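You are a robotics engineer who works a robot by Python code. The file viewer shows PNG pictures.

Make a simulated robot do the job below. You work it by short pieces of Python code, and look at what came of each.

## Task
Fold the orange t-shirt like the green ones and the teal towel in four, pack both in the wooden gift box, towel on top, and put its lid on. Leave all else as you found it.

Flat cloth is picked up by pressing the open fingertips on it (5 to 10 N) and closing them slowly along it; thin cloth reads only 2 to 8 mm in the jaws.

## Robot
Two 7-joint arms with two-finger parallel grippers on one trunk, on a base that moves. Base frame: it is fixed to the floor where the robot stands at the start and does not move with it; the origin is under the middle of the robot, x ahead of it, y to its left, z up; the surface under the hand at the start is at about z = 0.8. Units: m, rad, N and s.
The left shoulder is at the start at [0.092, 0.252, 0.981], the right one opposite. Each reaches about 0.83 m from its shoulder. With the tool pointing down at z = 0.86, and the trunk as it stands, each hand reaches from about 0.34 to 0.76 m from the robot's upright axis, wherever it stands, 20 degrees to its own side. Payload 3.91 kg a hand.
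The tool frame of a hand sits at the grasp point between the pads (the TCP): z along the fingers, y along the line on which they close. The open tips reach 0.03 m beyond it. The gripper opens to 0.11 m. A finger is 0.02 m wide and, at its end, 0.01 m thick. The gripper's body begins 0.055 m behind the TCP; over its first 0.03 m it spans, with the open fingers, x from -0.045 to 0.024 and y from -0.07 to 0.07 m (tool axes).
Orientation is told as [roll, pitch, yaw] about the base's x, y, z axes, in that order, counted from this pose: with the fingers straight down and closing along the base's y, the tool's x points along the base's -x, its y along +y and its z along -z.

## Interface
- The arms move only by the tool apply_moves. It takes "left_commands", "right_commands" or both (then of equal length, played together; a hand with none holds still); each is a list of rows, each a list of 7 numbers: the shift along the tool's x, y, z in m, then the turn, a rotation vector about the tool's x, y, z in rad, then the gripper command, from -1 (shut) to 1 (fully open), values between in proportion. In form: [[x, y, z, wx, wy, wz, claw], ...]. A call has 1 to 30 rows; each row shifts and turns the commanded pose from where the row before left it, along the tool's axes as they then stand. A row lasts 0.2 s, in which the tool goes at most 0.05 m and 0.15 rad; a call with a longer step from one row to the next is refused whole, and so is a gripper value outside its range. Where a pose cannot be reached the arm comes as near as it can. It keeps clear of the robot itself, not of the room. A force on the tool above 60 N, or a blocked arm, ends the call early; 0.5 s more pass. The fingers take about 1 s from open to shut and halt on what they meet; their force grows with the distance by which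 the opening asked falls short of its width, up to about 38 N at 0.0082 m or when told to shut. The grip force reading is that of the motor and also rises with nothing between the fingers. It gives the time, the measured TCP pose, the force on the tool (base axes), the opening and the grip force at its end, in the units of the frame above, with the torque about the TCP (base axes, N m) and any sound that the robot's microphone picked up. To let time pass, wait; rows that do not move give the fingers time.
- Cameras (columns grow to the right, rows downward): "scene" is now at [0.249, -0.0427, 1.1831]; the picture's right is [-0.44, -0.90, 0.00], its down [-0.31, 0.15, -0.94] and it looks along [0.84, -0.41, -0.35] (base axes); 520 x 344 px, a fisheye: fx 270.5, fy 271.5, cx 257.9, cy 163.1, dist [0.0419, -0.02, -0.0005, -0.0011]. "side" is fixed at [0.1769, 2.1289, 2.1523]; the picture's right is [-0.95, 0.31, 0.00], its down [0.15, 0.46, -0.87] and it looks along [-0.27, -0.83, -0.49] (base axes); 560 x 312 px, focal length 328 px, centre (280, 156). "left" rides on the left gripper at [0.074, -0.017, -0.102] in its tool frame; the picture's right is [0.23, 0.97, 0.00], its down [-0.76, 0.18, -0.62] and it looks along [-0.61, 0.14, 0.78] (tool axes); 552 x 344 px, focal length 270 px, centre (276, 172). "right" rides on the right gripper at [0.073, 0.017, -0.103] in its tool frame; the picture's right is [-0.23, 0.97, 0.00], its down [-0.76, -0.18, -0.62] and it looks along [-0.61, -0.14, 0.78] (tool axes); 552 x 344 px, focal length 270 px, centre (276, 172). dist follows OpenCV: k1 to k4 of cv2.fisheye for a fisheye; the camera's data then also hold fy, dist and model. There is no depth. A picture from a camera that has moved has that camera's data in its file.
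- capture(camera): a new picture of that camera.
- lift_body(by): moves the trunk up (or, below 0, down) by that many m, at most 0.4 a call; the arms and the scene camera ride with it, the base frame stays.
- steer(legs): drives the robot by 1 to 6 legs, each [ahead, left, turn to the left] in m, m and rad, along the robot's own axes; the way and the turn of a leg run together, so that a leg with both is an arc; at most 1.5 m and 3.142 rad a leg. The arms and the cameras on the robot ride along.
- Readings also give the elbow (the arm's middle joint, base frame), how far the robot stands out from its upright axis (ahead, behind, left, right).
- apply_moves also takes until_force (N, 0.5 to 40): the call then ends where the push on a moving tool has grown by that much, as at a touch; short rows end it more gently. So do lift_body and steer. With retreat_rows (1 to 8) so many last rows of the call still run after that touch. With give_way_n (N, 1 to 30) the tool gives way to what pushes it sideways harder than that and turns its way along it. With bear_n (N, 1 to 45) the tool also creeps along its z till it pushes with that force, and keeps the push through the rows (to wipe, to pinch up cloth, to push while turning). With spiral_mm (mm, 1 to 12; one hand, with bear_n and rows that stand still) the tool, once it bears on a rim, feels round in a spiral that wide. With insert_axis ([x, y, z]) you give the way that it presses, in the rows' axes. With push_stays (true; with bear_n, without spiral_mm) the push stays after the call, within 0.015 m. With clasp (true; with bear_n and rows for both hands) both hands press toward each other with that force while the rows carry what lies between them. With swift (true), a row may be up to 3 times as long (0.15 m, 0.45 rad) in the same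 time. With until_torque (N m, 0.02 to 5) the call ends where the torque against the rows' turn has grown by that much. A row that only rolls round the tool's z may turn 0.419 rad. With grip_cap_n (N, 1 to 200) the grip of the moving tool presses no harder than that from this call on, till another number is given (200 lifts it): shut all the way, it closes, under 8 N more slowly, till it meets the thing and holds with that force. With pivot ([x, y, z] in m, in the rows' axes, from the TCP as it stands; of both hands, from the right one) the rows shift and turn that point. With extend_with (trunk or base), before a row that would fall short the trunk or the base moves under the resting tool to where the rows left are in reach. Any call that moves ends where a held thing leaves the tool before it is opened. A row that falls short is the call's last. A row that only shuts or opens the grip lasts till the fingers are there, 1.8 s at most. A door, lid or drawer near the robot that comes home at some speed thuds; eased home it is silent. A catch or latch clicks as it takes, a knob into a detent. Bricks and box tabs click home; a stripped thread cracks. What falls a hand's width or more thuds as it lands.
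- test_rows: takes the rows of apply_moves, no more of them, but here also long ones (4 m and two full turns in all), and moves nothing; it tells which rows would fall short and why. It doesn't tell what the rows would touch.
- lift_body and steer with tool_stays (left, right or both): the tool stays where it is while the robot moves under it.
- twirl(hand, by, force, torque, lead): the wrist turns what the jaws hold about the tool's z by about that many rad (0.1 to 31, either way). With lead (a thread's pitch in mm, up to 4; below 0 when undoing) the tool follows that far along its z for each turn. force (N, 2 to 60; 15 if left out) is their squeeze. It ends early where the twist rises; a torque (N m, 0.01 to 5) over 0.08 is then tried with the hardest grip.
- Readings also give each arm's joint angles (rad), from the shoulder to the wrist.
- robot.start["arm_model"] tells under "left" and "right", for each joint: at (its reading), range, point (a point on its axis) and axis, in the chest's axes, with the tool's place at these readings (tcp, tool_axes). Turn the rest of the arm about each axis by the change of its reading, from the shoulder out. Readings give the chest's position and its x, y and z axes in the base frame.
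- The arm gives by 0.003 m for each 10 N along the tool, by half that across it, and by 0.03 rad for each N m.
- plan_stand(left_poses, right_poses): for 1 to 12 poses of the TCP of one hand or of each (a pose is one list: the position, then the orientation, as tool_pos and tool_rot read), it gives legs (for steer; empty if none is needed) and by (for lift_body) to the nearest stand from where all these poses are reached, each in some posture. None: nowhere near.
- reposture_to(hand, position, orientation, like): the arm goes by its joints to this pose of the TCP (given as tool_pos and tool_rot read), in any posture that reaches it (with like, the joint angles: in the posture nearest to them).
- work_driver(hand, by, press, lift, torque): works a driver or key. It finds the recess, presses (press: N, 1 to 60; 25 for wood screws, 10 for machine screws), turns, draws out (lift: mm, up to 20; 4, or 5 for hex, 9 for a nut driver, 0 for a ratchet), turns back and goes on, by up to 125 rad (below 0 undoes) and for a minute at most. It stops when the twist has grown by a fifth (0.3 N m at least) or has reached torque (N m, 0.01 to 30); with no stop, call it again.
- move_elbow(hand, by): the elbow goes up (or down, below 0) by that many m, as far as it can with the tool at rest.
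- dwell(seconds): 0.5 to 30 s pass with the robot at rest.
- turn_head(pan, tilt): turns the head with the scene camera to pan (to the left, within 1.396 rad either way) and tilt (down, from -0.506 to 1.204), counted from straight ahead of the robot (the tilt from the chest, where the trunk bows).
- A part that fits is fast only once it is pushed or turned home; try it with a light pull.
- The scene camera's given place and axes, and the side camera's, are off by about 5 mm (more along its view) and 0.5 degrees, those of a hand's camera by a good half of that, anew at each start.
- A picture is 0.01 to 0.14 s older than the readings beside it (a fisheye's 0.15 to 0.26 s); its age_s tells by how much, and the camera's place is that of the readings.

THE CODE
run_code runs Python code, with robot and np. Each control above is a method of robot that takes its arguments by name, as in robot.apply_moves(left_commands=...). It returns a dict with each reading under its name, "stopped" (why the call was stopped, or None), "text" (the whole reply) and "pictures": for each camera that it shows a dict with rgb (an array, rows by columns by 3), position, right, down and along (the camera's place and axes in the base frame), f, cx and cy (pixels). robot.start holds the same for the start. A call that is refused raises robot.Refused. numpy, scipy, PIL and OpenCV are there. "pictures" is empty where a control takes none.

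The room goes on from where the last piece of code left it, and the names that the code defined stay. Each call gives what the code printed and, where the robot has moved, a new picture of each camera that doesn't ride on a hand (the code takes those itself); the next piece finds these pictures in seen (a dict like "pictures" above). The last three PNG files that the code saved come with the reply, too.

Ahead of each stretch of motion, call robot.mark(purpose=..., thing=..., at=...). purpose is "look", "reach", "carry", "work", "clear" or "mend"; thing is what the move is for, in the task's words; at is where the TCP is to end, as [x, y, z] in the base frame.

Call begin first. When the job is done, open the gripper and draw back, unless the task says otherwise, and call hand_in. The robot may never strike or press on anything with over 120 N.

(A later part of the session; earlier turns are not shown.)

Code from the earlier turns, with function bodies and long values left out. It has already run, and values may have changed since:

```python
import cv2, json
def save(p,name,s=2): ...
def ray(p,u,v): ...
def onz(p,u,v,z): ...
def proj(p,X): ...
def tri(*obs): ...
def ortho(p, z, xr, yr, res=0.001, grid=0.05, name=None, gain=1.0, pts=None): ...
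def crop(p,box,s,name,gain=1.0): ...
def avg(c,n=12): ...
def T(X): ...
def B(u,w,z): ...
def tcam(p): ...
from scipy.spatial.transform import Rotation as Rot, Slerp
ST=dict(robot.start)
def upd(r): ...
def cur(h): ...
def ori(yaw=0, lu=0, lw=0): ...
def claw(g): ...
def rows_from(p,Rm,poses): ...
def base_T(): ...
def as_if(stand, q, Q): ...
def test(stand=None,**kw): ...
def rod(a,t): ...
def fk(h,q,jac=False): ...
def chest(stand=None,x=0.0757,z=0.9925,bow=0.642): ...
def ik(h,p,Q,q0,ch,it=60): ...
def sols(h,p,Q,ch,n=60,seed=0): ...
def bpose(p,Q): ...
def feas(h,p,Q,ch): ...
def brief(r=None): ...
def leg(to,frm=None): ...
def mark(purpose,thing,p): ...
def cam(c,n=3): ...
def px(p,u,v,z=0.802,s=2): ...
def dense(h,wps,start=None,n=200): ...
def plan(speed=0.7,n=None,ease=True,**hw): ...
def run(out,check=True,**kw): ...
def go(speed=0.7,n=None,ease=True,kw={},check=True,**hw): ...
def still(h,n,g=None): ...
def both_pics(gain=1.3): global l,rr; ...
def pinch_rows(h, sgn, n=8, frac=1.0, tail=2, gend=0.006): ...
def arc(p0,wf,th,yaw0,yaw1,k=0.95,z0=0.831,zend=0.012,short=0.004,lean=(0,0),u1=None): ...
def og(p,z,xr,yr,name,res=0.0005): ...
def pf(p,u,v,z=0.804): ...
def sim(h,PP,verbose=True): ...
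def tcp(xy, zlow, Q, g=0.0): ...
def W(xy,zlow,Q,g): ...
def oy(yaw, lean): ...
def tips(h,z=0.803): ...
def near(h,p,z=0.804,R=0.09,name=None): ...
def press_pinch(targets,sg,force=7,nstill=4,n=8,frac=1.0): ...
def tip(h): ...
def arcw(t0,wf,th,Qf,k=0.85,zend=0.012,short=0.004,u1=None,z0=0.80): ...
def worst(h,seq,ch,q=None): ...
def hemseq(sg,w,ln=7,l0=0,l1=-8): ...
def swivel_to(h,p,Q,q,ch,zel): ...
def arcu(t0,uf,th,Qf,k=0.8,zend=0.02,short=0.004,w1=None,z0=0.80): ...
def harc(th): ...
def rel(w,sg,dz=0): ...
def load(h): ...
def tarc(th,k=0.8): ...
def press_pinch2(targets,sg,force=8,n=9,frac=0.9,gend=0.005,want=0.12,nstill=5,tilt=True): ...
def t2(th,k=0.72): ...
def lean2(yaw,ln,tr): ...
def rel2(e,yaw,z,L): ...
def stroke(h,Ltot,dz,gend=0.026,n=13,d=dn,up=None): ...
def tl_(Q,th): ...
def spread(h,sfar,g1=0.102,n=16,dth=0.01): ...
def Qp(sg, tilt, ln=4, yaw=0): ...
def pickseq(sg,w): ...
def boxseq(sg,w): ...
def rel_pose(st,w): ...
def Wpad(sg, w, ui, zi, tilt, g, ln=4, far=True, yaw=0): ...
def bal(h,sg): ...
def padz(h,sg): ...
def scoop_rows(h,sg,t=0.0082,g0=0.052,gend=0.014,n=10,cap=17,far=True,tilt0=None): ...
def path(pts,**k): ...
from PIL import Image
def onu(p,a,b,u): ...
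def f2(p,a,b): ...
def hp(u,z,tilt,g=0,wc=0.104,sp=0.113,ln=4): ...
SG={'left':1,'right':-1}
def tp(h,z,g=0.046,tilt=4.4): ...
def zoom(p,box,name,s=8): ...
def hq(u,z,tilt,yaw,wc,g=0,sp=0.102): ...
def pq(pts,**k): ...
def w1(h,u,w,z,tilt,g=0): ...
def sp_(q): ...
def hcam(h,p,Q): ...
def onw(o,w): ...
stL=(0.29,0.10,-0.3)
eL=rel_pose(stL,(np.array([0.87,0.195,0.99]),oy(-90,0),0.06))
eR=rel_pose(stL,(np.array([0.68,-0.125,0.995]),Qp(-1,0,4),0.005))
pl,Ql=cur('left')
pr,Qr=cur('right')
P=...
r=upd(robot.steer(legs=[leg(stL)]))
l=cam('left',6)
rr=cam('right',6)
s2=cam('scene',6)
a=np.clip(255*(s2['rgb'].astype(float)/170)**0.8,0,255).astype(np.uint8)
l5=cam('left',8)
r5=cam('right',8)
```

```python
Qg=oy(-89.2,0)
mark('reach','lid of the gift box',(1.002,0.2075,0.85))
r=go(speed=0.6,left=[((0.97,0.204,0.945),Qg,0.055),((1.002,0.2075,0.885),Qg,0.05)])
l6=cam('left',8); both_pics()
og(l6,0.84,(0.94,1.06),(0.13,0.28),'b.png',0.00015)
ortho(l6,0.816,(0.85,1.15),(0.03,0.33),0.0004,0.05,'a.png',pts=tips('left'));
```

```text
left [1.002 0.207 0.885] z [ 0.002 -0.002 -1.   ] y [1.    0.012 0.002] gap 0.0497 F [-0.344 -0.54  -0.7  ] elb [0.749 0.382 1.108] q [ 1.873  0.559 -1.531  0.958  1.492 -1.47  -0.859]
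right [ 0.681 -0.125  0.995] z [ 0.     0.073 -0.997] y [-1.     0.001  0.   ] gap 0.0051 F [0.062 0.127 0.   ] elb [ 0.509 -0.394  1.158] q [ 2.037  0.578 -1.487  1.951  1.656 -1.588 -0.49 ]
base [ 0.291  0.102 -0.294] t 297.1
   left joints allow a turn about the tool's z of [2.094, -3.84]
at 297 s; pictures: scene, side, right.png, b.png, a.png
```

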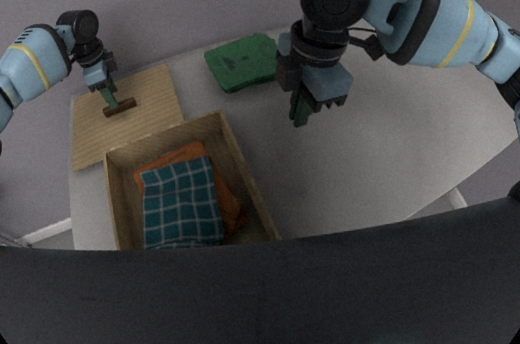

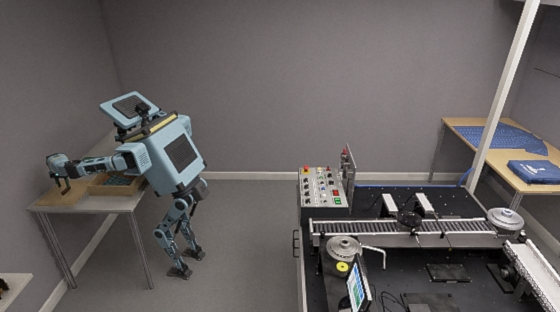

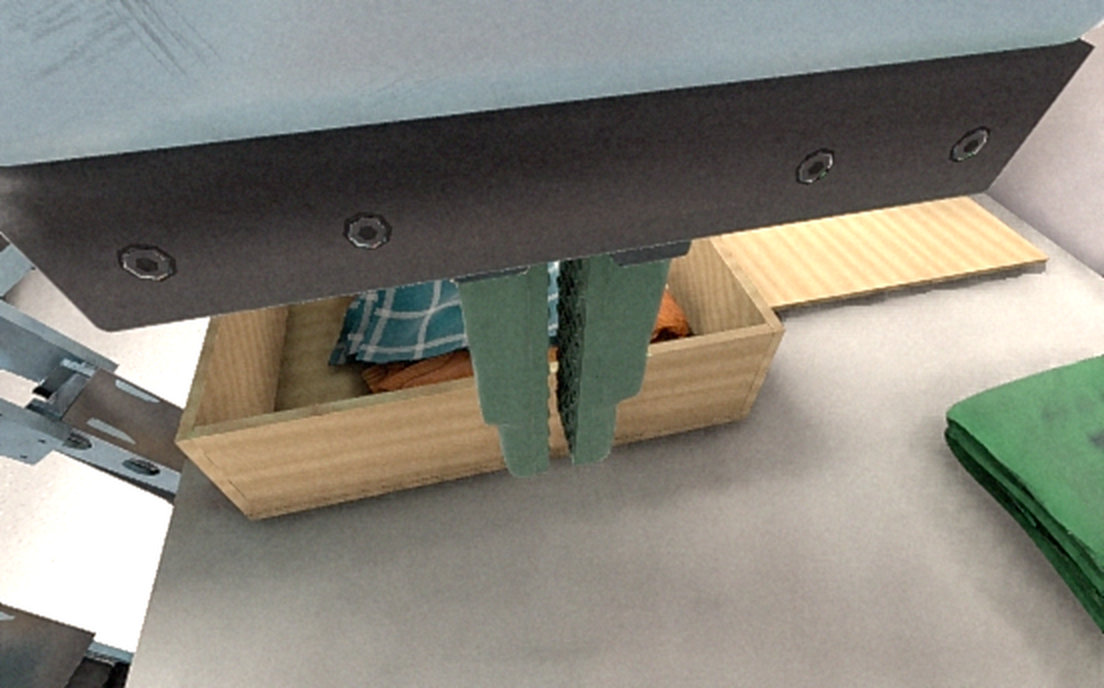

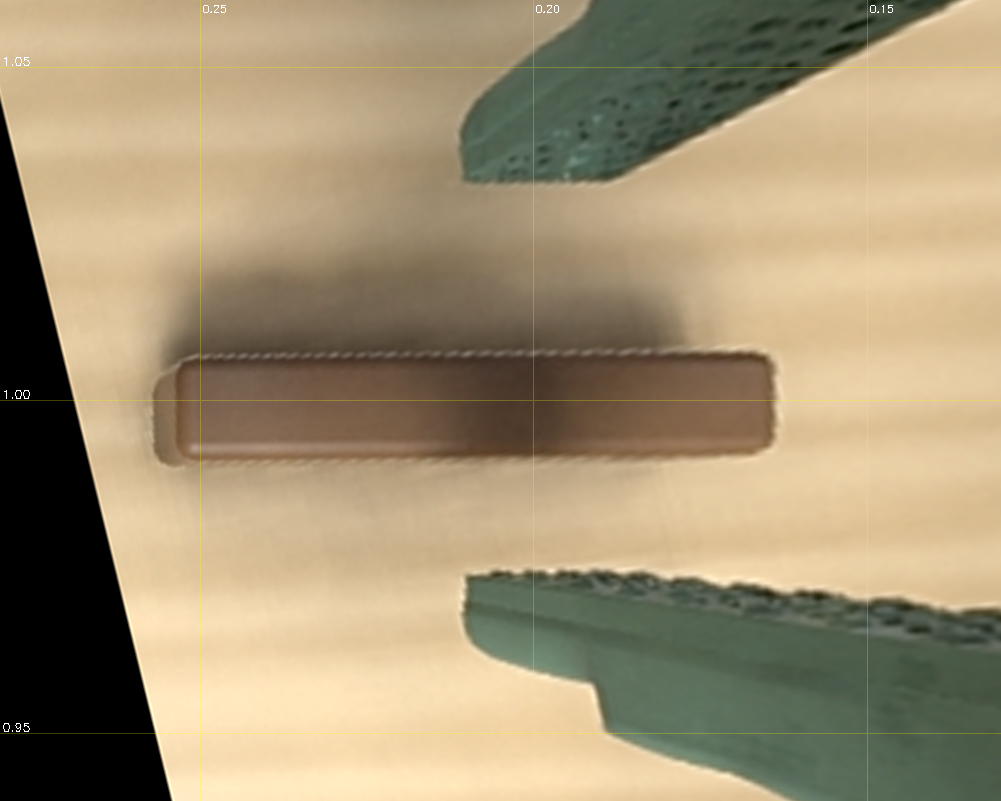

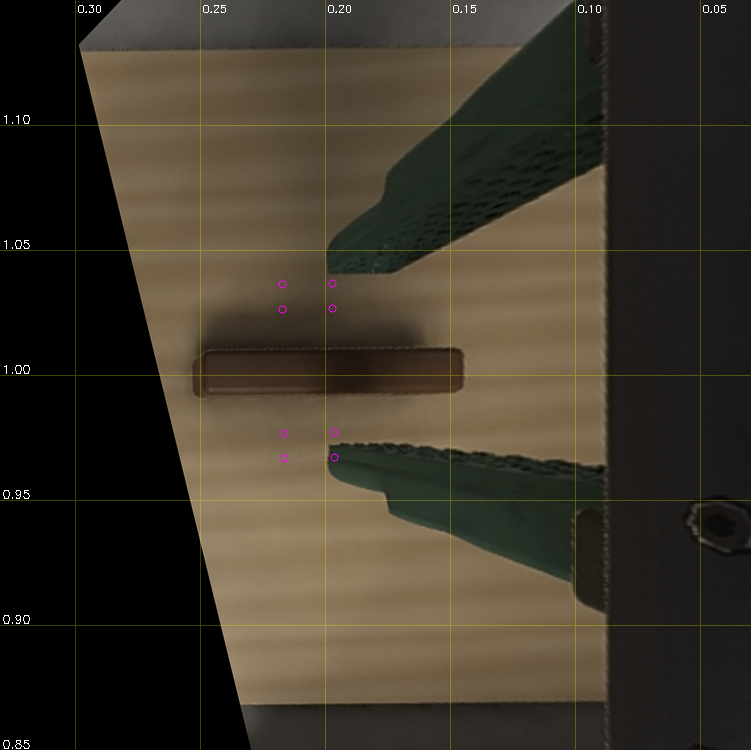

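```python
Qg=oy(-89.4,0)
mark('reach','lid of the gift box',(0.9997,0.2085,0.85))
p0,Q0=cur('left'); pg=np.array([0.9997,0.2085,0.8505])
ps=[(pg+[0.001,0,0.024],Qg,0.044),(pg+[0,0,0.011],Qg,0.038),(pg+[0,0,0.003],Qg,0.033),(pg,Qg,0.028),(pg,Qg,0.02),(pg,Qg,0.0)]
Z={h:load(h) for h in SG}
r=run({'left_commands':rows_from(p0,Q0,ps)})
print(load('left')[0]-Z['left'][0],load('left')[1]-Z['left'][1],ST['left_grip_force'] if 'left_grip_force' in ST else [k for k in ST if 'grip' in k])
l7=cam('left',8); both_pics()
ortho(l7,0.816,(0.85,1.15),(0.03,0.33),0.0004,0.05,'a.png',pts=tips('left'),gain=1.5);
```

```text
left [1.    0.209 0.851] z [-0.003  0.002 -1.   ] y [ 1.     0.012 -0.003] gap 0.0154 F [-0.399 -1.932  1.3  ] elb [0.747 0.378 1.091] q [ 1.815  0.545 -1.529  0.927  1.471 -1.422 -0.873]
right [ 0.681 -0.125  0.995] z [ 0.     0.073 -0.997] y [-1.     0.001  0.   ] gap 0.0051 F [0.03  0.222 0.1  ] elb [ 0.509 -0.394  1.158] q [ 2.037  0.578 -1.487  1.951  1.656 -1.588 -0.49 ]
base [ 0.291  0.102 -0.294] t 299.4
   left_mean force [0.18, -0.65, -0.02]
   right_mean force [0.1, 0.13, 0.01]
   left joints allow a turn about the tool's z of [2.094, -3.84]
[-1.39  -0.073 -2.003] [ 0.163  0.273 -0.121] 38.2
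at 299 s; pictures: scene, side, left.png, right.png, a.png
```

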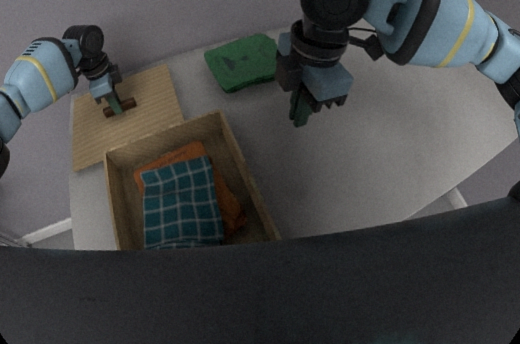

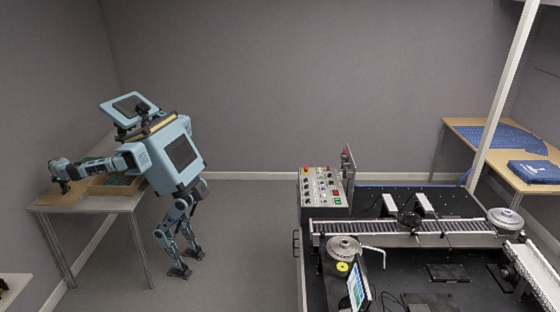

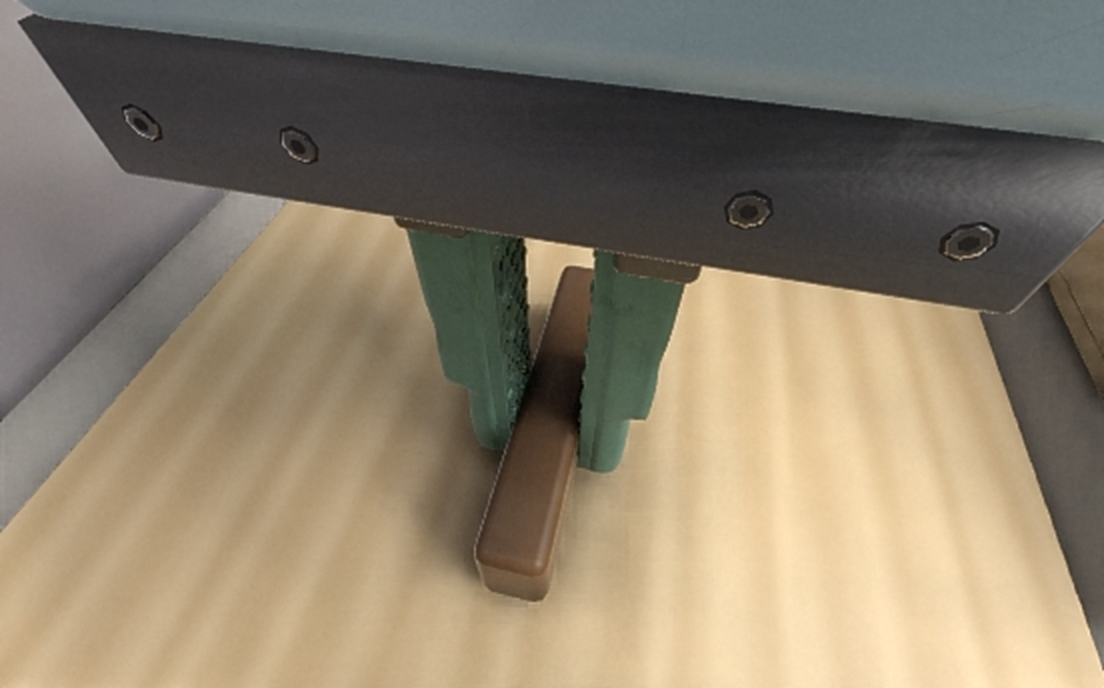

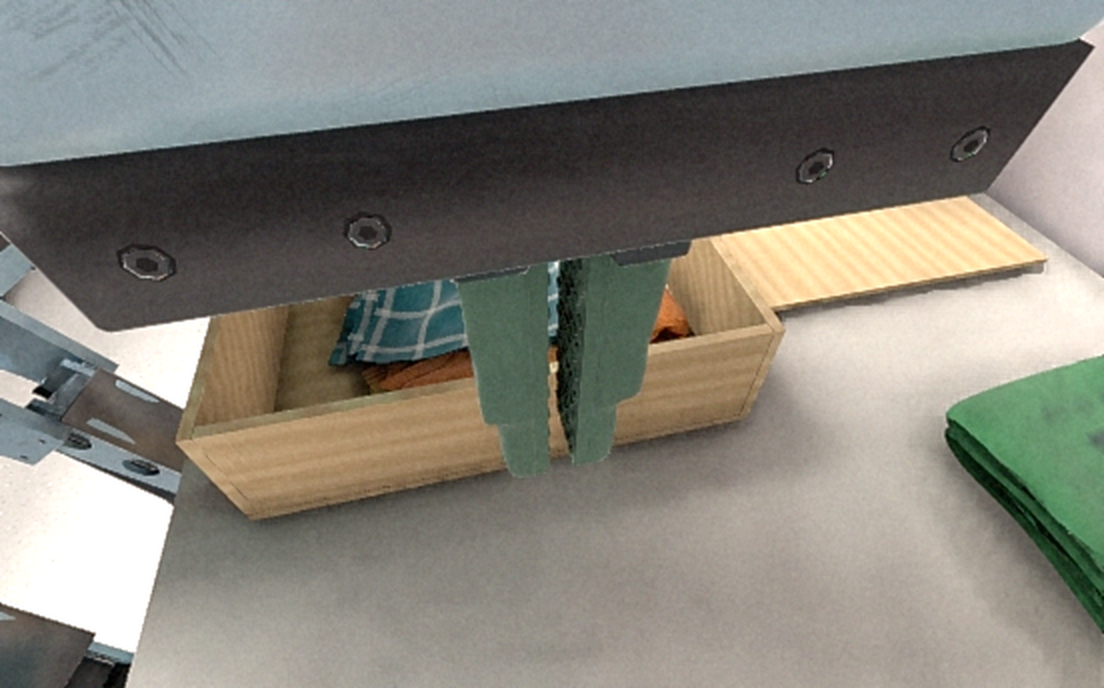

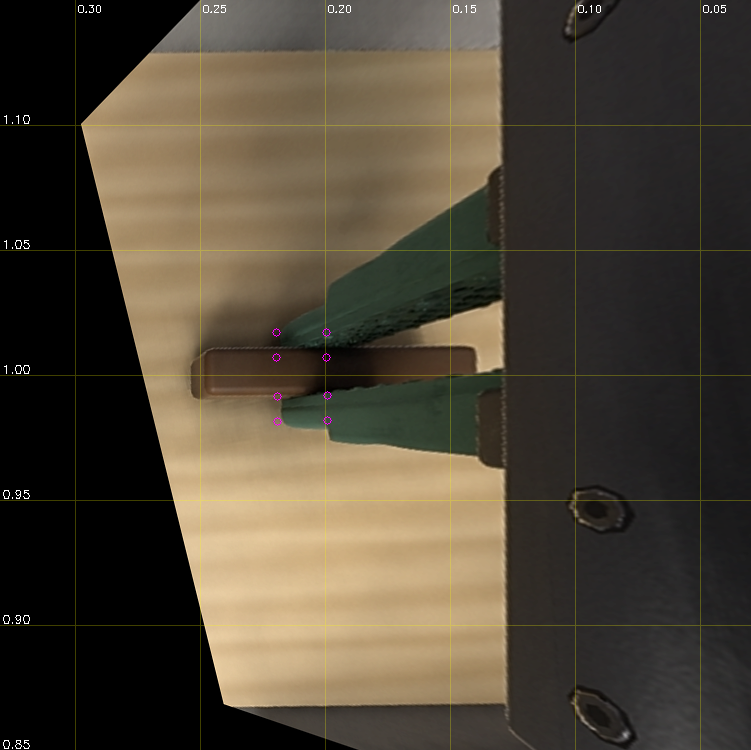

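```python
r7=cam('right',8); s7=cam('scene',8)
og(l5,0.886,(0.76,0.88),(0.02,0.26),'a.png',0.0002)
og(r7,0.886,(0.49,0.87),(-0.06,0.06),'b.png',0.0003)
og(s7,0.886,(0.52,0.88),(-0.07,0.27),'c.png',0.00035)
print('R corners tri with scene',tri(f2(r7,785,328),(s7,440/2-.25,217/2-.25)))
print('left/scene far-left', tri(f2(l5,645,678),(s7,209/2-.25,302/2-.25)))
for z in(0.88,0.886,0.89): print(z,pf(r7,176,442,z),pf(r7,785,328,z))
for z in(0.796,0.80): print(z,pf(r7,252,519,z),pf(r7,750,417,z))
```

```text
R corners tri with scene (array([ 0.834, -0.031,  0.876]), [0.0018, 0.0018])
left/scene far-left (array([0.83 , 0.232, 0.879]), [0.0042, 0.0042])
0.88 [ 0.522 -0.034  0.88 ] [ 0.828 -0.035  0.88 ]
0.886 [ 0.526 -0.039  0.886] [ 0.823 -0.04   0.886]
0.89 [ 0.528 -0.042  0.89 ] [ 0.82  -0.043  0.89 ]
0.796 [ 0.521 -0.032  0.796] [ 0.831 -0.036  0.796]
0.8 [ 0.523 -0.035  0.8  ] [ 0.828 -0.038  0.8  ]
at 299 s; pictures: a.png, b.png, c.png
```

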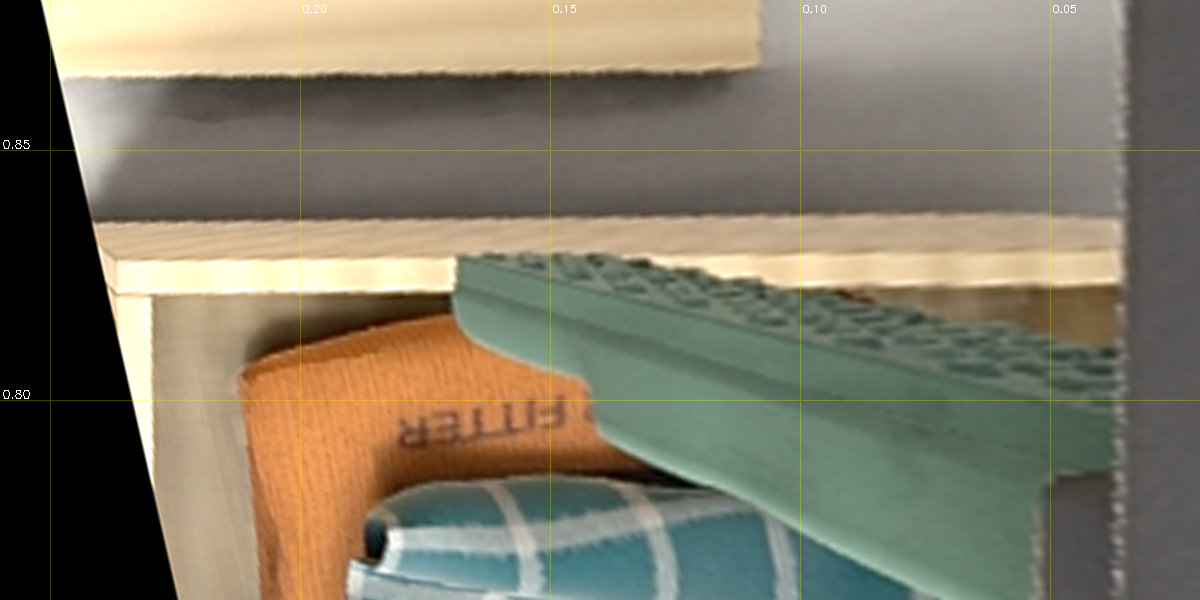

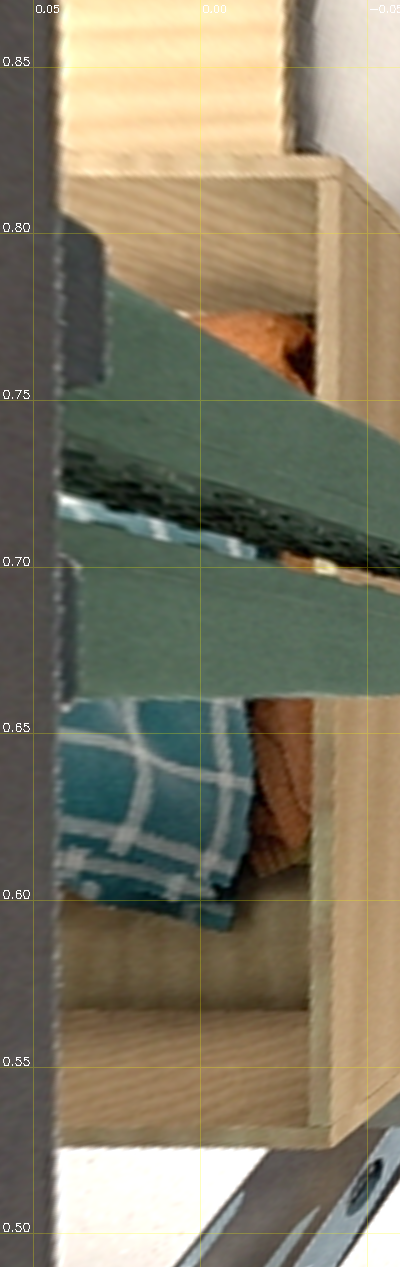

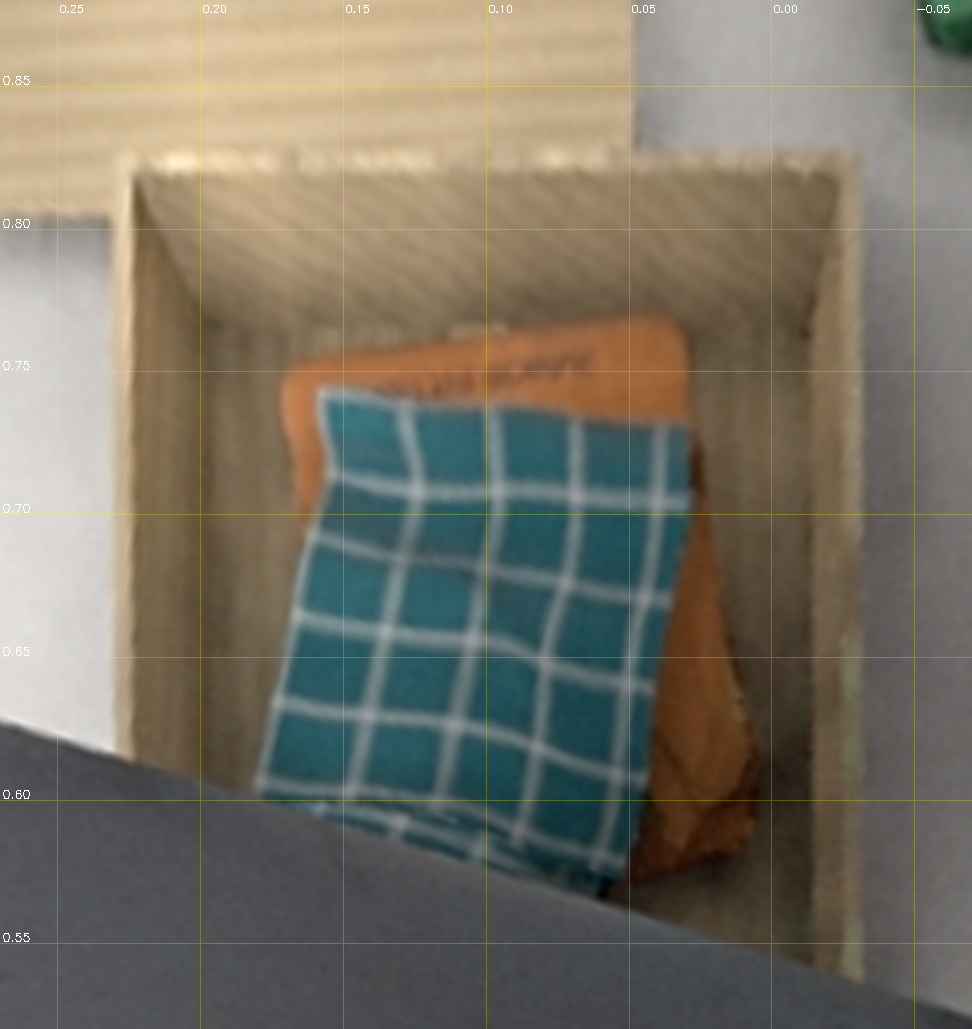

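```python
Qb=oy(0.5,0)
wp=[((0.9997,0.2085,0.895),Qg,0),((0.985,0.205,0.952),oy(-86,0),0),((0.90,0.175,0.975),oy(-58,0),0),((0.78,0.133,0.975),oy(-18,0),0),((0.69,0.106,0.965),oy(-1,0),0),((0.6765,0.103,0.947),Qb,0)]
mark('carry','lid of the gift box',(0.6765,0.103,0.947))
r=go(speed=0.62,left=wp)
print(load('left')[0]-Z['left'][0],load('left')[1]-Z['left'][1])
l8=cam('left',8); r8=cam('right',8); s8=cam('scene',8); both_pics()
a=np.clip(255*(s8['rgb'].astype(float)/170)**0.8,0,255).astype(np.uint8); save(a,'sc.png')
```

```text
left [0.676 0.105 0.946] z [ 0.    -0.001 -1.   ] y [-0.003  1.    -0.001] gap 0.0154 F [ 0.286 -0.22  -3.6  ] elb [0.746 0.406 1.129] q [ 1.946  0.635 -1.539  2.234  1.518 -1.597  1.899]
right [ 0.681 -0.125  0.995] z [ 0.     0.073 -0.997] y [-1.     0.001  0.   ] gap 0.0051 F [0.062 0.127 0.   ] elb [ 0.51  -0.394  1.157] q [ 2.039  0.578 -1.487  1.951  1.658 -1.59  -0.49 ]
base [ 0.291  0.102 -0.294] t 304.9
   left joints allow a turn about the tool's z of [4.887, -1.047]
[0.249 0.135 2.9  ] [ 0.007 -0.012 -0.01 ]
at 305 s; pictures: scene, side, left.png, right.png, sc.png
```

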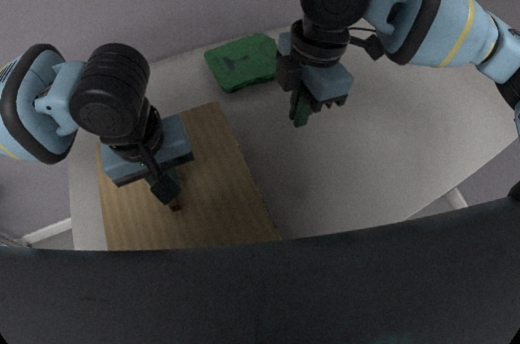

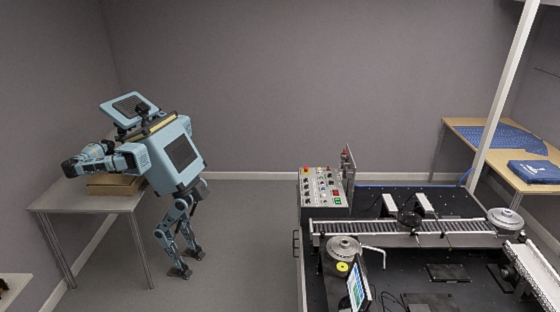

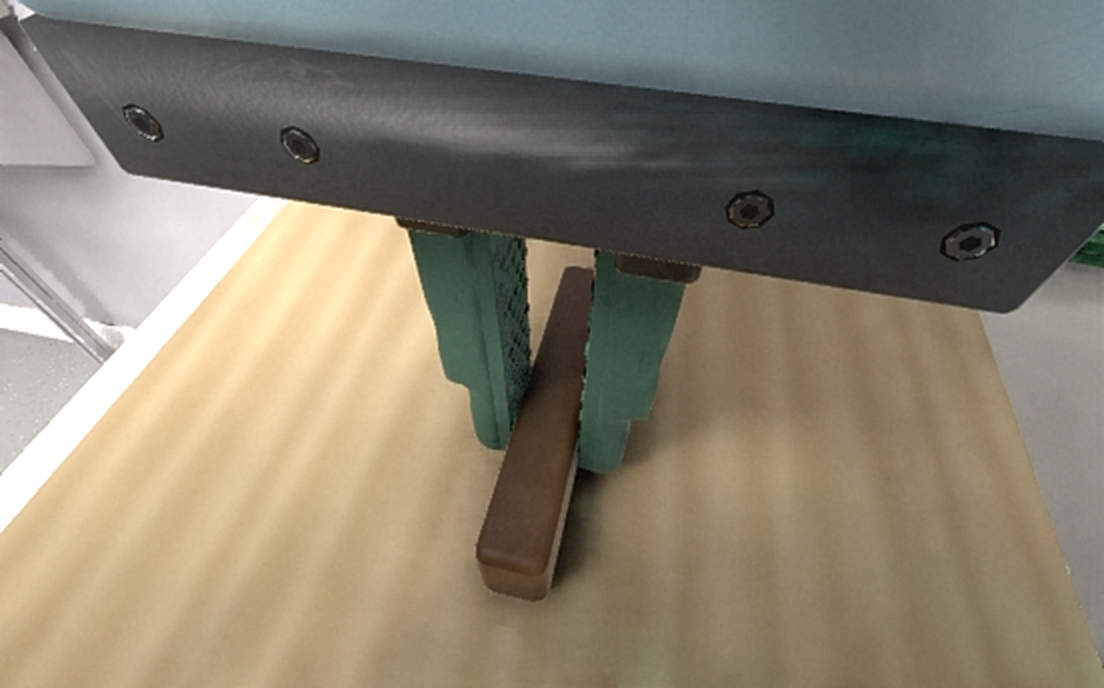

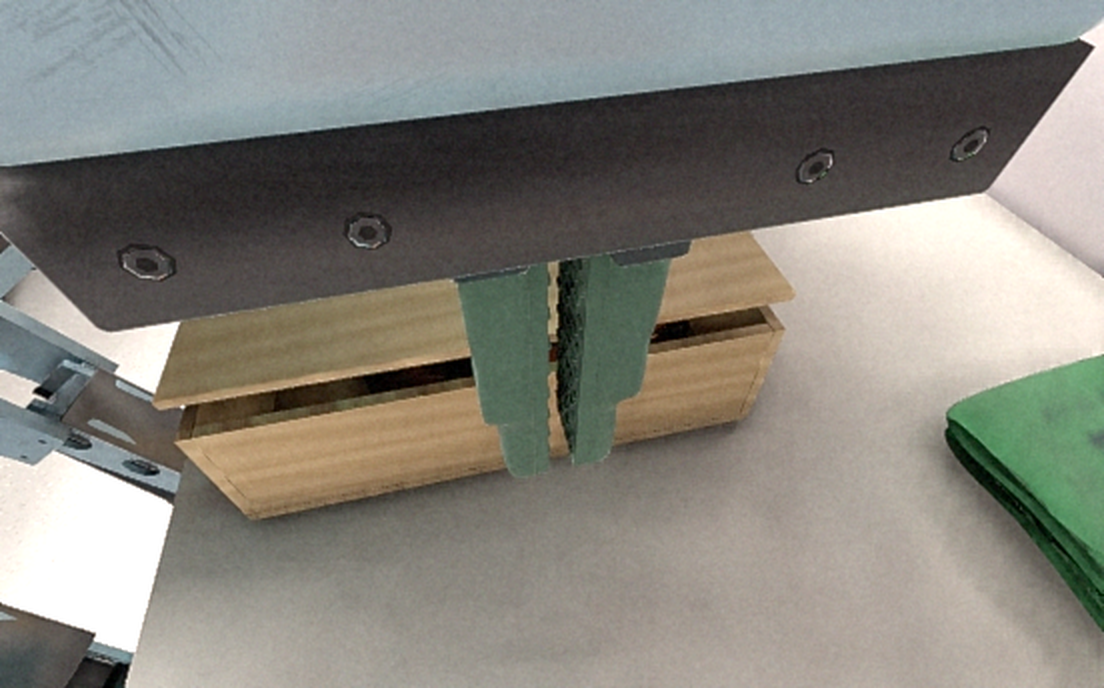

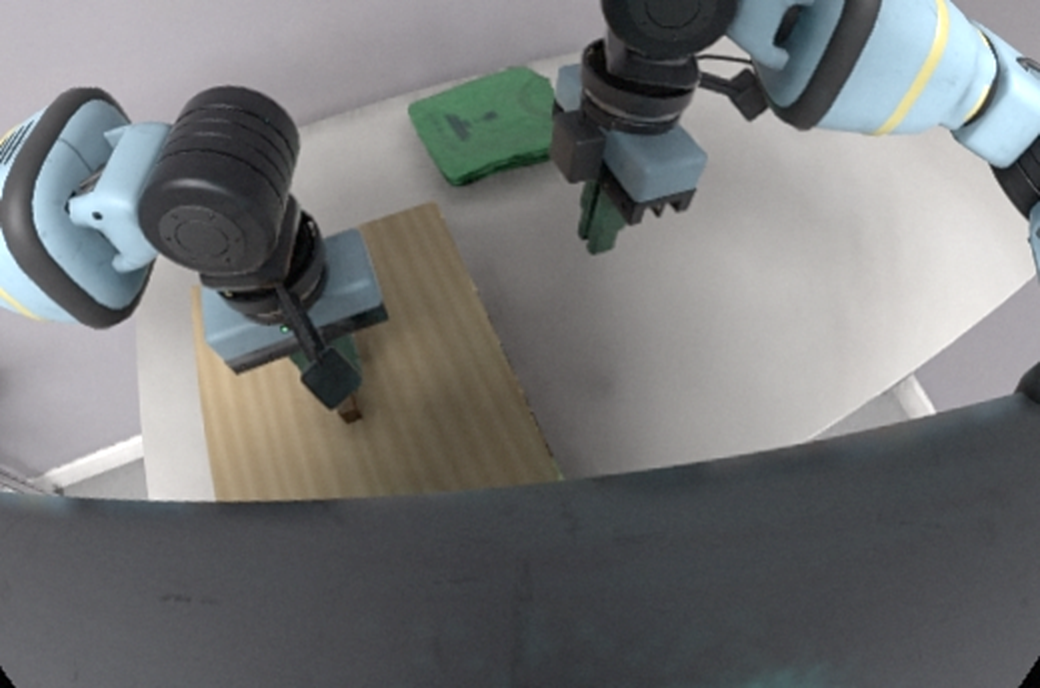

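```python
zoom(r8,(130,360,250,480),'a.png',16); zoom(r8,(710,250,830,370),'b.png',16)
def nrm(p):
    q=dict(p); a=p['rgb'].astype(float); m=np.percentile(a,90); q['rgb']=np.clip(255*(a*(200/m)/255)**0.8,0,255).astype(np.uint8); return q
A=ortho(nrm(s7),0.883,(0.52,0.87),(-0.06,0.26),0.0005,0.05); Bm=ortho(nrm(s8),0.9115,(0.52,0.87),(-0.06,0.26),0.0005,0.05)
Image.fromarray(np.hstack([A,Bm])).save('c.png')
```

```text
at 305 s; pictures: a.png, b.png, c.png
```

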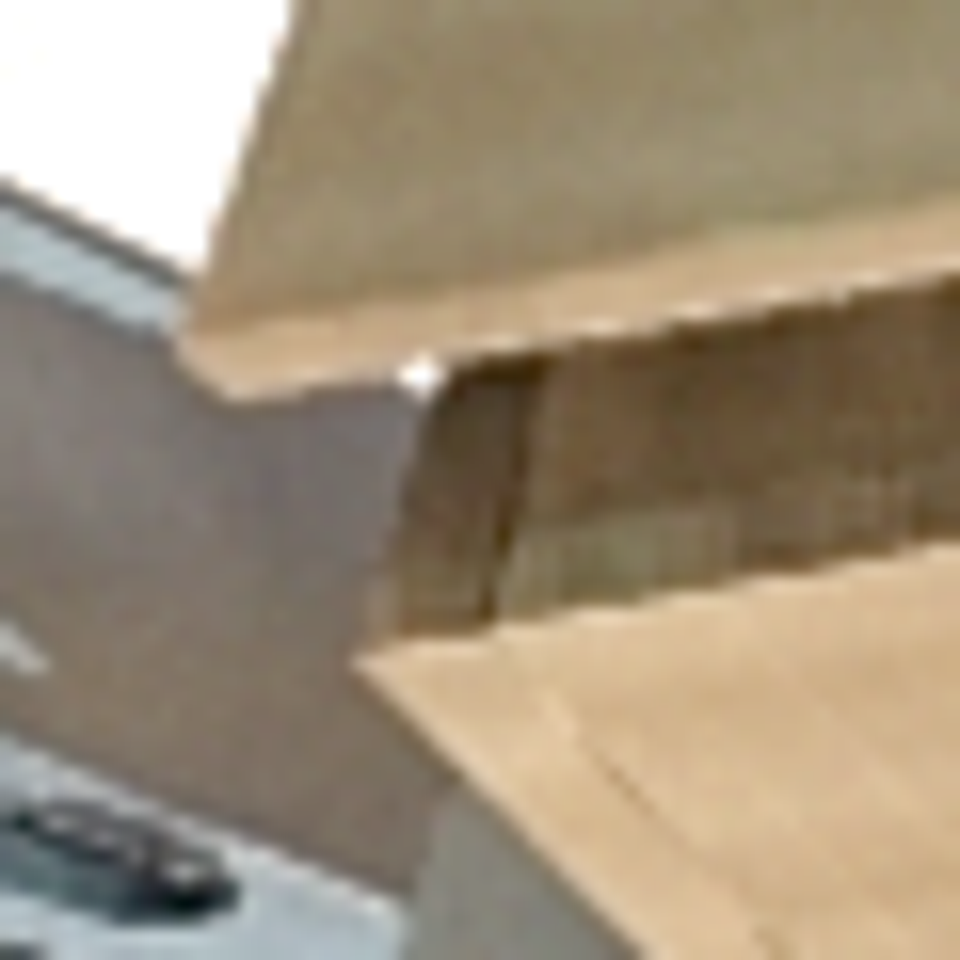

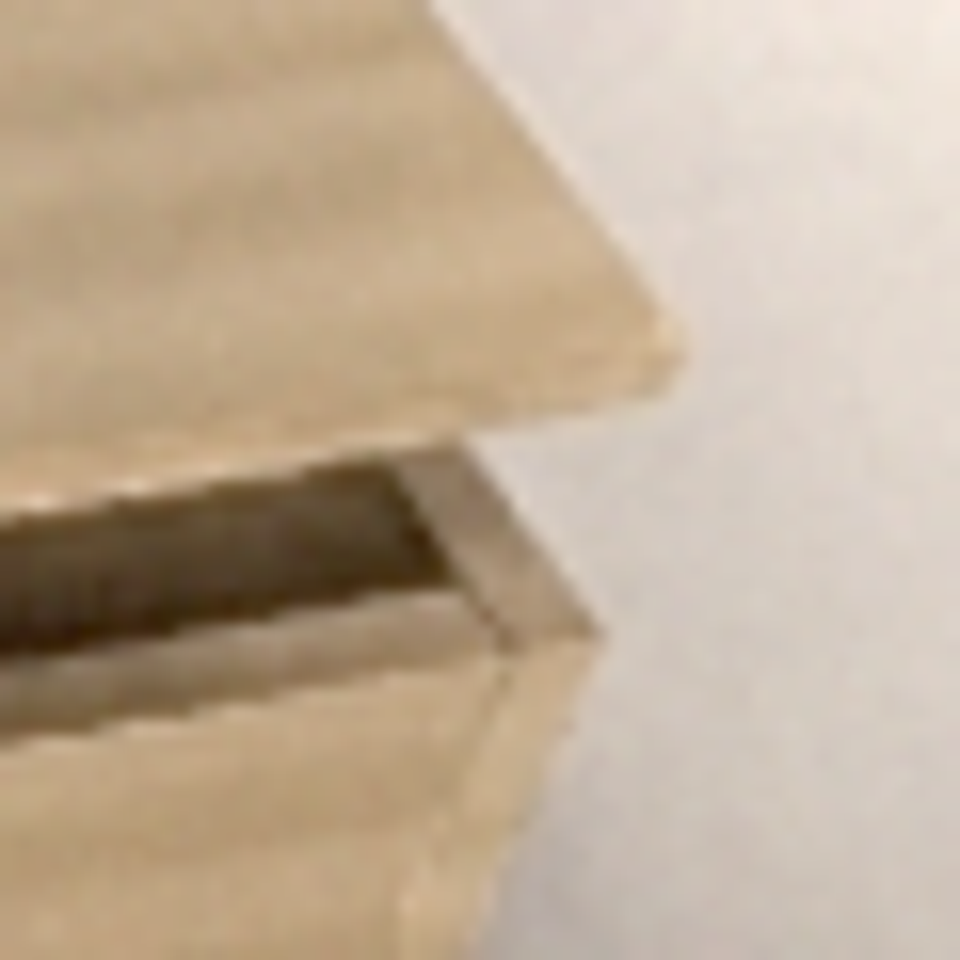

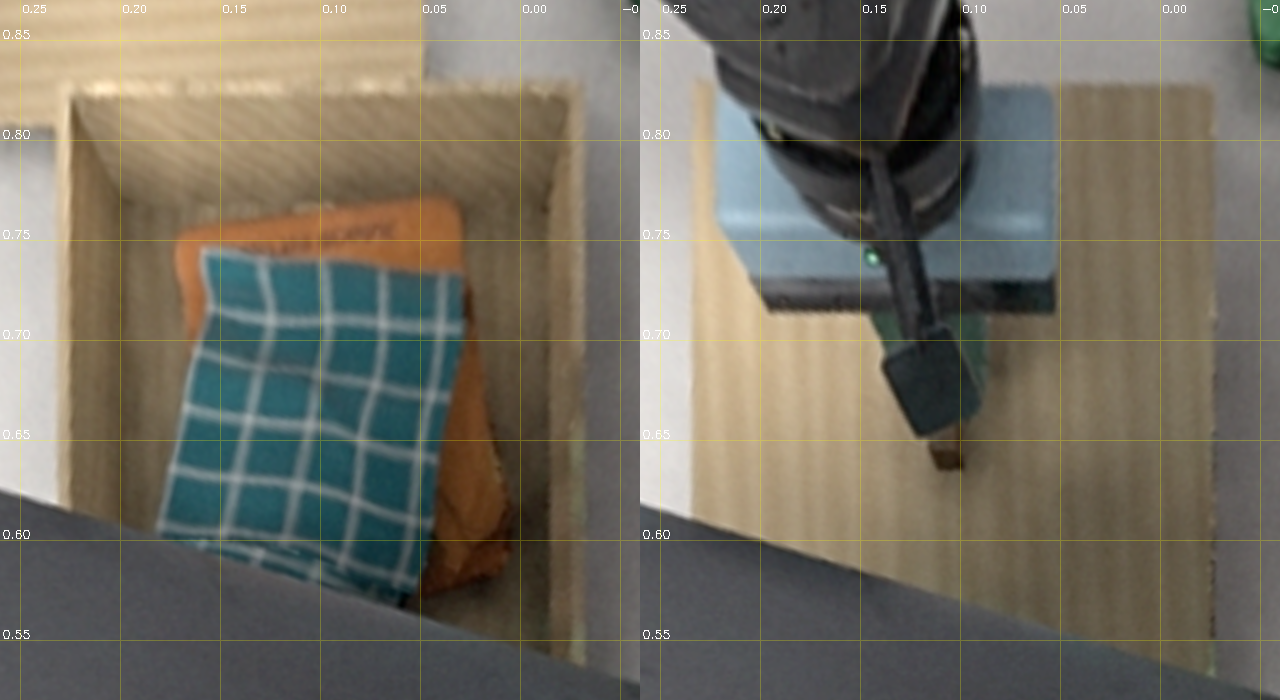

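```python
from scipy.optimize import brentq
def seg(p,a,b,z):
    A,Bq=pf(p,*a,z),pf(p,*b,z); d=Bq-A; return (A+Bq)/2,np.linalg.norm(d),np.degrees(np.arctan2(d[1],d[0]))
for zb in(0.880,0.883):
    m,L,y=seg(r8,(174.0,442.5),(785.6,329),zb); print('box',m.round(4),round(L,4),round(y,2))
    for nm,a,b in(('bot',(158.5,410.4),(793.5,299.8)),('top',(151.9,403.1),(796.3,293.8))):
        z=brentq(lambda z:seg(r8,a,b,z)[1]-L,0.85,0.95); m2,L2,y2=seg(r8,a,b,z); print('  lid',nm,(m2-m).round(4),round(y2-y,2))
        for dz in(0.022,0.025,0.028):
            m2,L2,y2=seg(r8,a,b,zb+dz+(0.004 if nm=='top' else 0)); print('      dz',dz,(m2-m).round(4),round(L2-L,4),round(y2-y,2))
# edges in the scene camera
def edge_w(p,z,w0,us,span=0.012):
    out=[]
    for u in us:
        ws=np.arange(w0-span,w0+span,0.0002); U=np.arange(u-0.015,u+0.015,0.001)
        X,Y=np.meshgrid(U,ws,indexing='ij'); uv=proj(p,np.stack([X,Y,np.full_like(X,z)],-1)).astype(np.float32)
        im=cv2.remap(p['rgb'].astype(np.float32),uv[...,0],uv[...,1],cv2.INTER_CUBIC).mean(0)
        c=im[:,0]-im[:,2]; g=np.abs(np.gradient(cv2.GaussianBlur(c[:,None],(1,9),2)[:,0])); out.append(ws[g.argmax()])
    return np.round(out,4)
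us=[0.64,0.68,0.72,0.76,0.80]
print('box L',edge_w(s7,0.883,0.232,us[:4],0.006),'R',edge_w(s7,0.883,-0.031,us,0.008))
print('lid L',edge_w(s8,0.9115,0.234,us[:3],0.008),'R',edge_w(s8,0.9115,-0.027,us,0.008))
print(s8['position'],r8['position'])
```

```text
box [ 0.674 -0.035  0.88 ] 0.3071 -0.44
  lid bot [0.001 0.005 0.017] -0.26
      dz 0.022 [0.001 0.001 0.022] -0.0073 -0.26
      dz 0.025 [ 0.001 -0.002  0.025] -0.0121 -0.26
      dz 0.028 [ 0.    -0.005  0.028] -0.0168 -0.26
  lid top [0.001 0.005 0.022] -0.48
      dz 0.022 [0.    0.001 0.026] -0.0062 -0.48
      dz 0.025 [ 0.    -0.002  0.029] -0.0111 -0.48
      dz 0.028 [ 0.    -0.004  0.032] -0.016 -0.48
box [ 0.674 -0.038  0.883] 0.3027 -0.44
  lid bot [0.001 0.005 0.017] -0.26
      dz 0.022 [0.001 0.    0.022] -0.0077 -0.26
      dz 0.025 [ 0.001 -0.002  0.025] -0.0124 -0.26
      dz 0.028 [ 0.    -0.005  0.028] -0.0172 -0.26
  lid top [0.001 0.005 0.022] -0.48
      dz 0.022 [0.    0.001 0.026] -0.0067 -0.48
      dz 0.025 [ 0.    -0.002  0.029] -0.0116 -0.48
      dz 0.028 [ 0.    -0.005  0.032] -0.0165 -0.48
box L [0.232 0.231 0.232 0.232] R [-0.031 -0.032 -0.032 -0.032 -0.032]
lid L [0.234 0.234 0.234] R [-0.027 -0.027 -0.027 -0.027 -0.027]
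[0.457 0.042 1.303] [ 0.663 -0.205  1.09 ]
at 305 s; pictures: none, as the robot has not moved
```

```python
p0,Q0=cur('left'); Q1=Rot.from_euler('z',np.radians(0.25)).as_matrix()@Q0
mark('carry','lid of the gift box',(0.675,0.101,0.9275))
r=run({'left_commands':rows_from(p0,Q0,[(p0+[-0.0005,-0.002,-0.002],Q1,0),(p0+[-0.0008,-0.004,-0.004],Q1,0)])})
print(load('left')[0]-Z['left'][0],load('left')[1]-Z['left'][1])
r9=cam('right',8); s9=cam('scene',8)
zoom(r9,(130,360,250,480),'a.png',16); zoom(r9,(710,250,830,370),'b.png',16)
zt=0.907+(cur('left')[0][2]-p0[2]); print(zt,cur('left')[0].round(4)*1000)
print('lid L',edge_w(s9,zt,0.232,us[:3],0.008)*1000,'R',edge_w(s9,zt,-0.031,us,0.008)*1000)
print('box L',edge_w(s7,0.883,0.232,us[:4],0.006)*1000,'R',edge_w(s7,0.883,-0.031,us,0.008)*1000)
```

```text
left [0.676 0.101 0.942] z [-0.002 -0.    -1.   ] y [-0.012  1.     0.   ] gap 0.0154 F [ 0.354 -1.041 -3.6  ] elb [0.747 0.401 1.127] q [ 1.939  0.621 -1.545  2.225  1.508 -1.593  1.913]
right [ 0.681 -0.125  0.995] z [ 0.     0.073 -0.997] y [-1.     0.001  0.   ] gap 0.0051 F [0.062 0.127 0.   ] elb [ 0.51  -0.394  1.158] q [ 2.039  0.578 -1.487  1.951  1.658 -1.59  -0.49 ]
base [ 0.291  0.102 -0.294] t 305.5
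   left joints allow a turn about the tool's z of [4.887, -1.047]
[ 0.185 -0.693  2.899] [-0.079 -0.016 -0.02 ]
0.9028 [675.7 100.6 942.1]
lid L [234.2 234.2 234.2] R [-29.8 -28.6 -29.6 -28.8 -29.4]
box L [231.6 231.2 231.6 231.6] R [-31.4 -32.2 -32.  -32.4 -32. ]
at 306 s; pictures: scene, side, a.png, b.png
```

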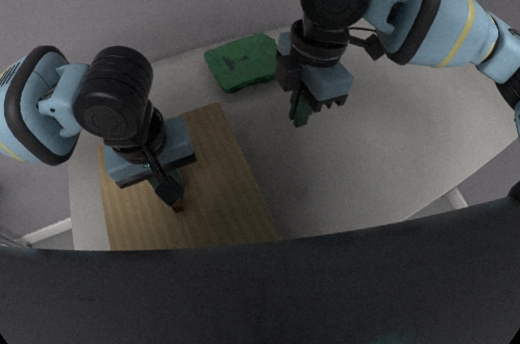

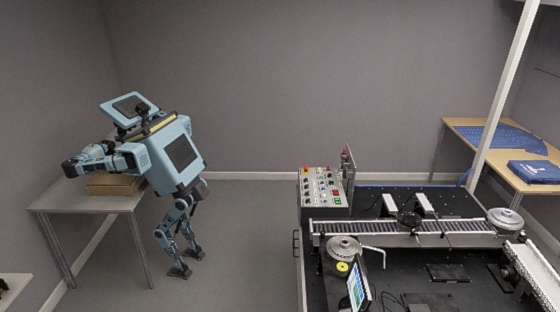

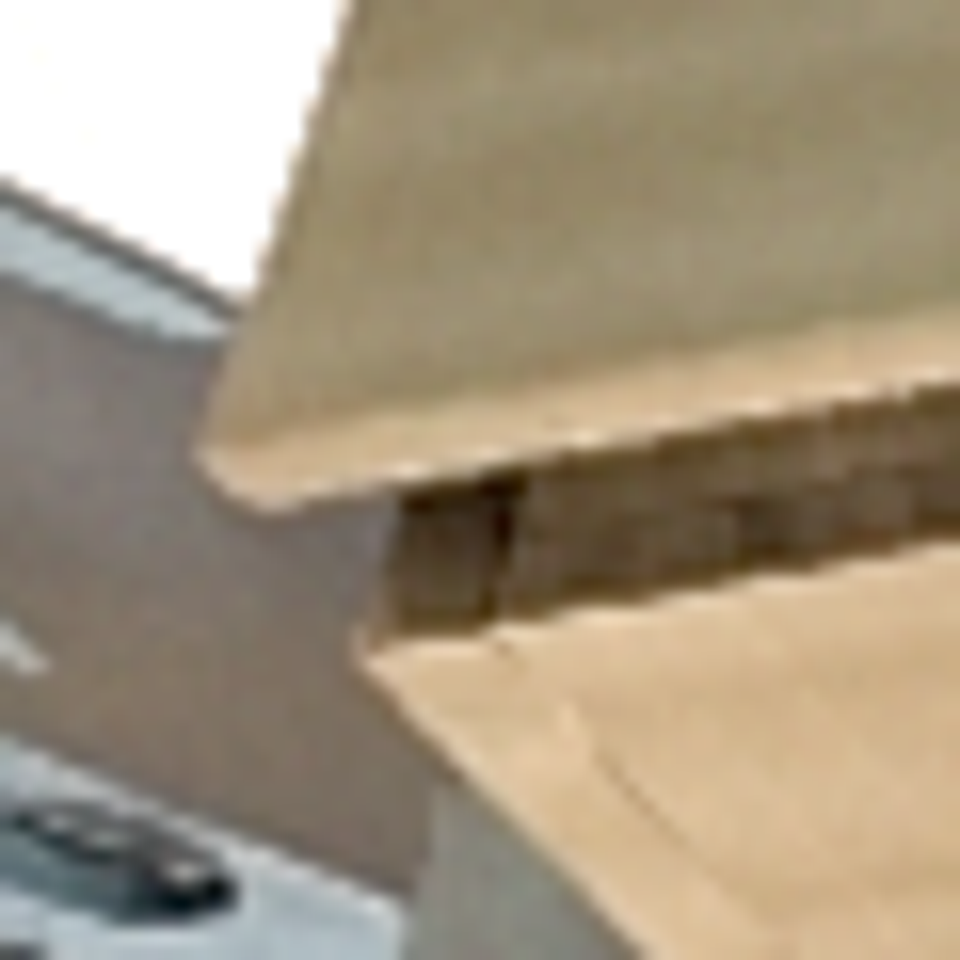

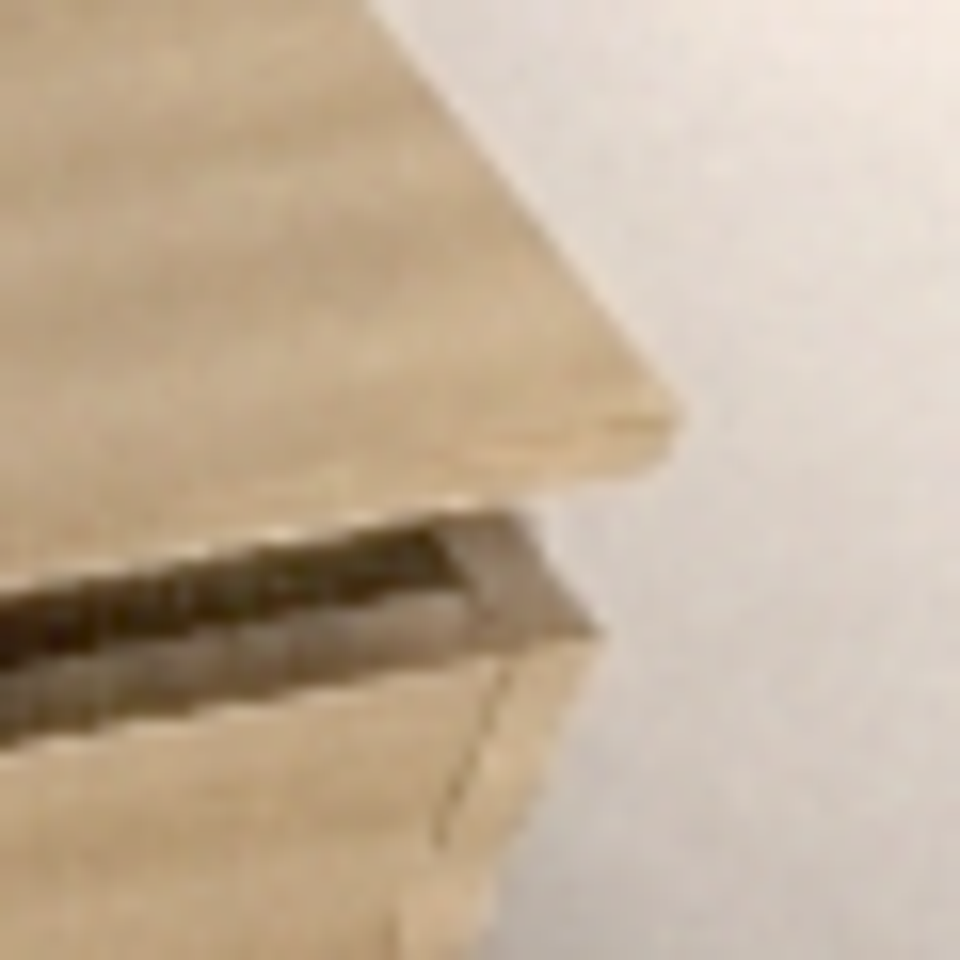

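```python
def off(p,bot,top,box=((174.0,442.5),(785.6,329)),zb=0.881):
    m,L,y=seg(p,*box,zb)
    for nm,(a,b) in(('bot',bot),('top',top)):
        z=brentq(lambda z:seg(p,a,b,z)[1]-L,0.85,0.95); m2,L2,y2=seg(p,a,b,z); print('lid',nm,((m2-m)*1000).round(1),round(y2-y,2))
off(r9,((161.9,424.4),(791.9,309)),((154.4,416.9),(796,301.9)))
for zt in(0.900,0.903,0.906):
    print(zt,'lid L',edge_w(s9,zt,0.232,us[:3],0.008).mean()*1000-231.5,'R',edge_w(s9,zt,-0.031,us,0.008).mean()*1000+32)
```

```text
lid bot [ 0.9  1.9 12.4] 0.19
lid top [ 0.8  1.5 18.2] 0.04
0.9 lid L 4.033333333333331 R 2.2399999999999984
0.903 lid L 2.6333333333333258 R 2.799999999999997
0.906 lid L 1.3000000000000114 R 3.3200000000000003
at 306 s; pictures: none, as the robot has not moved
```

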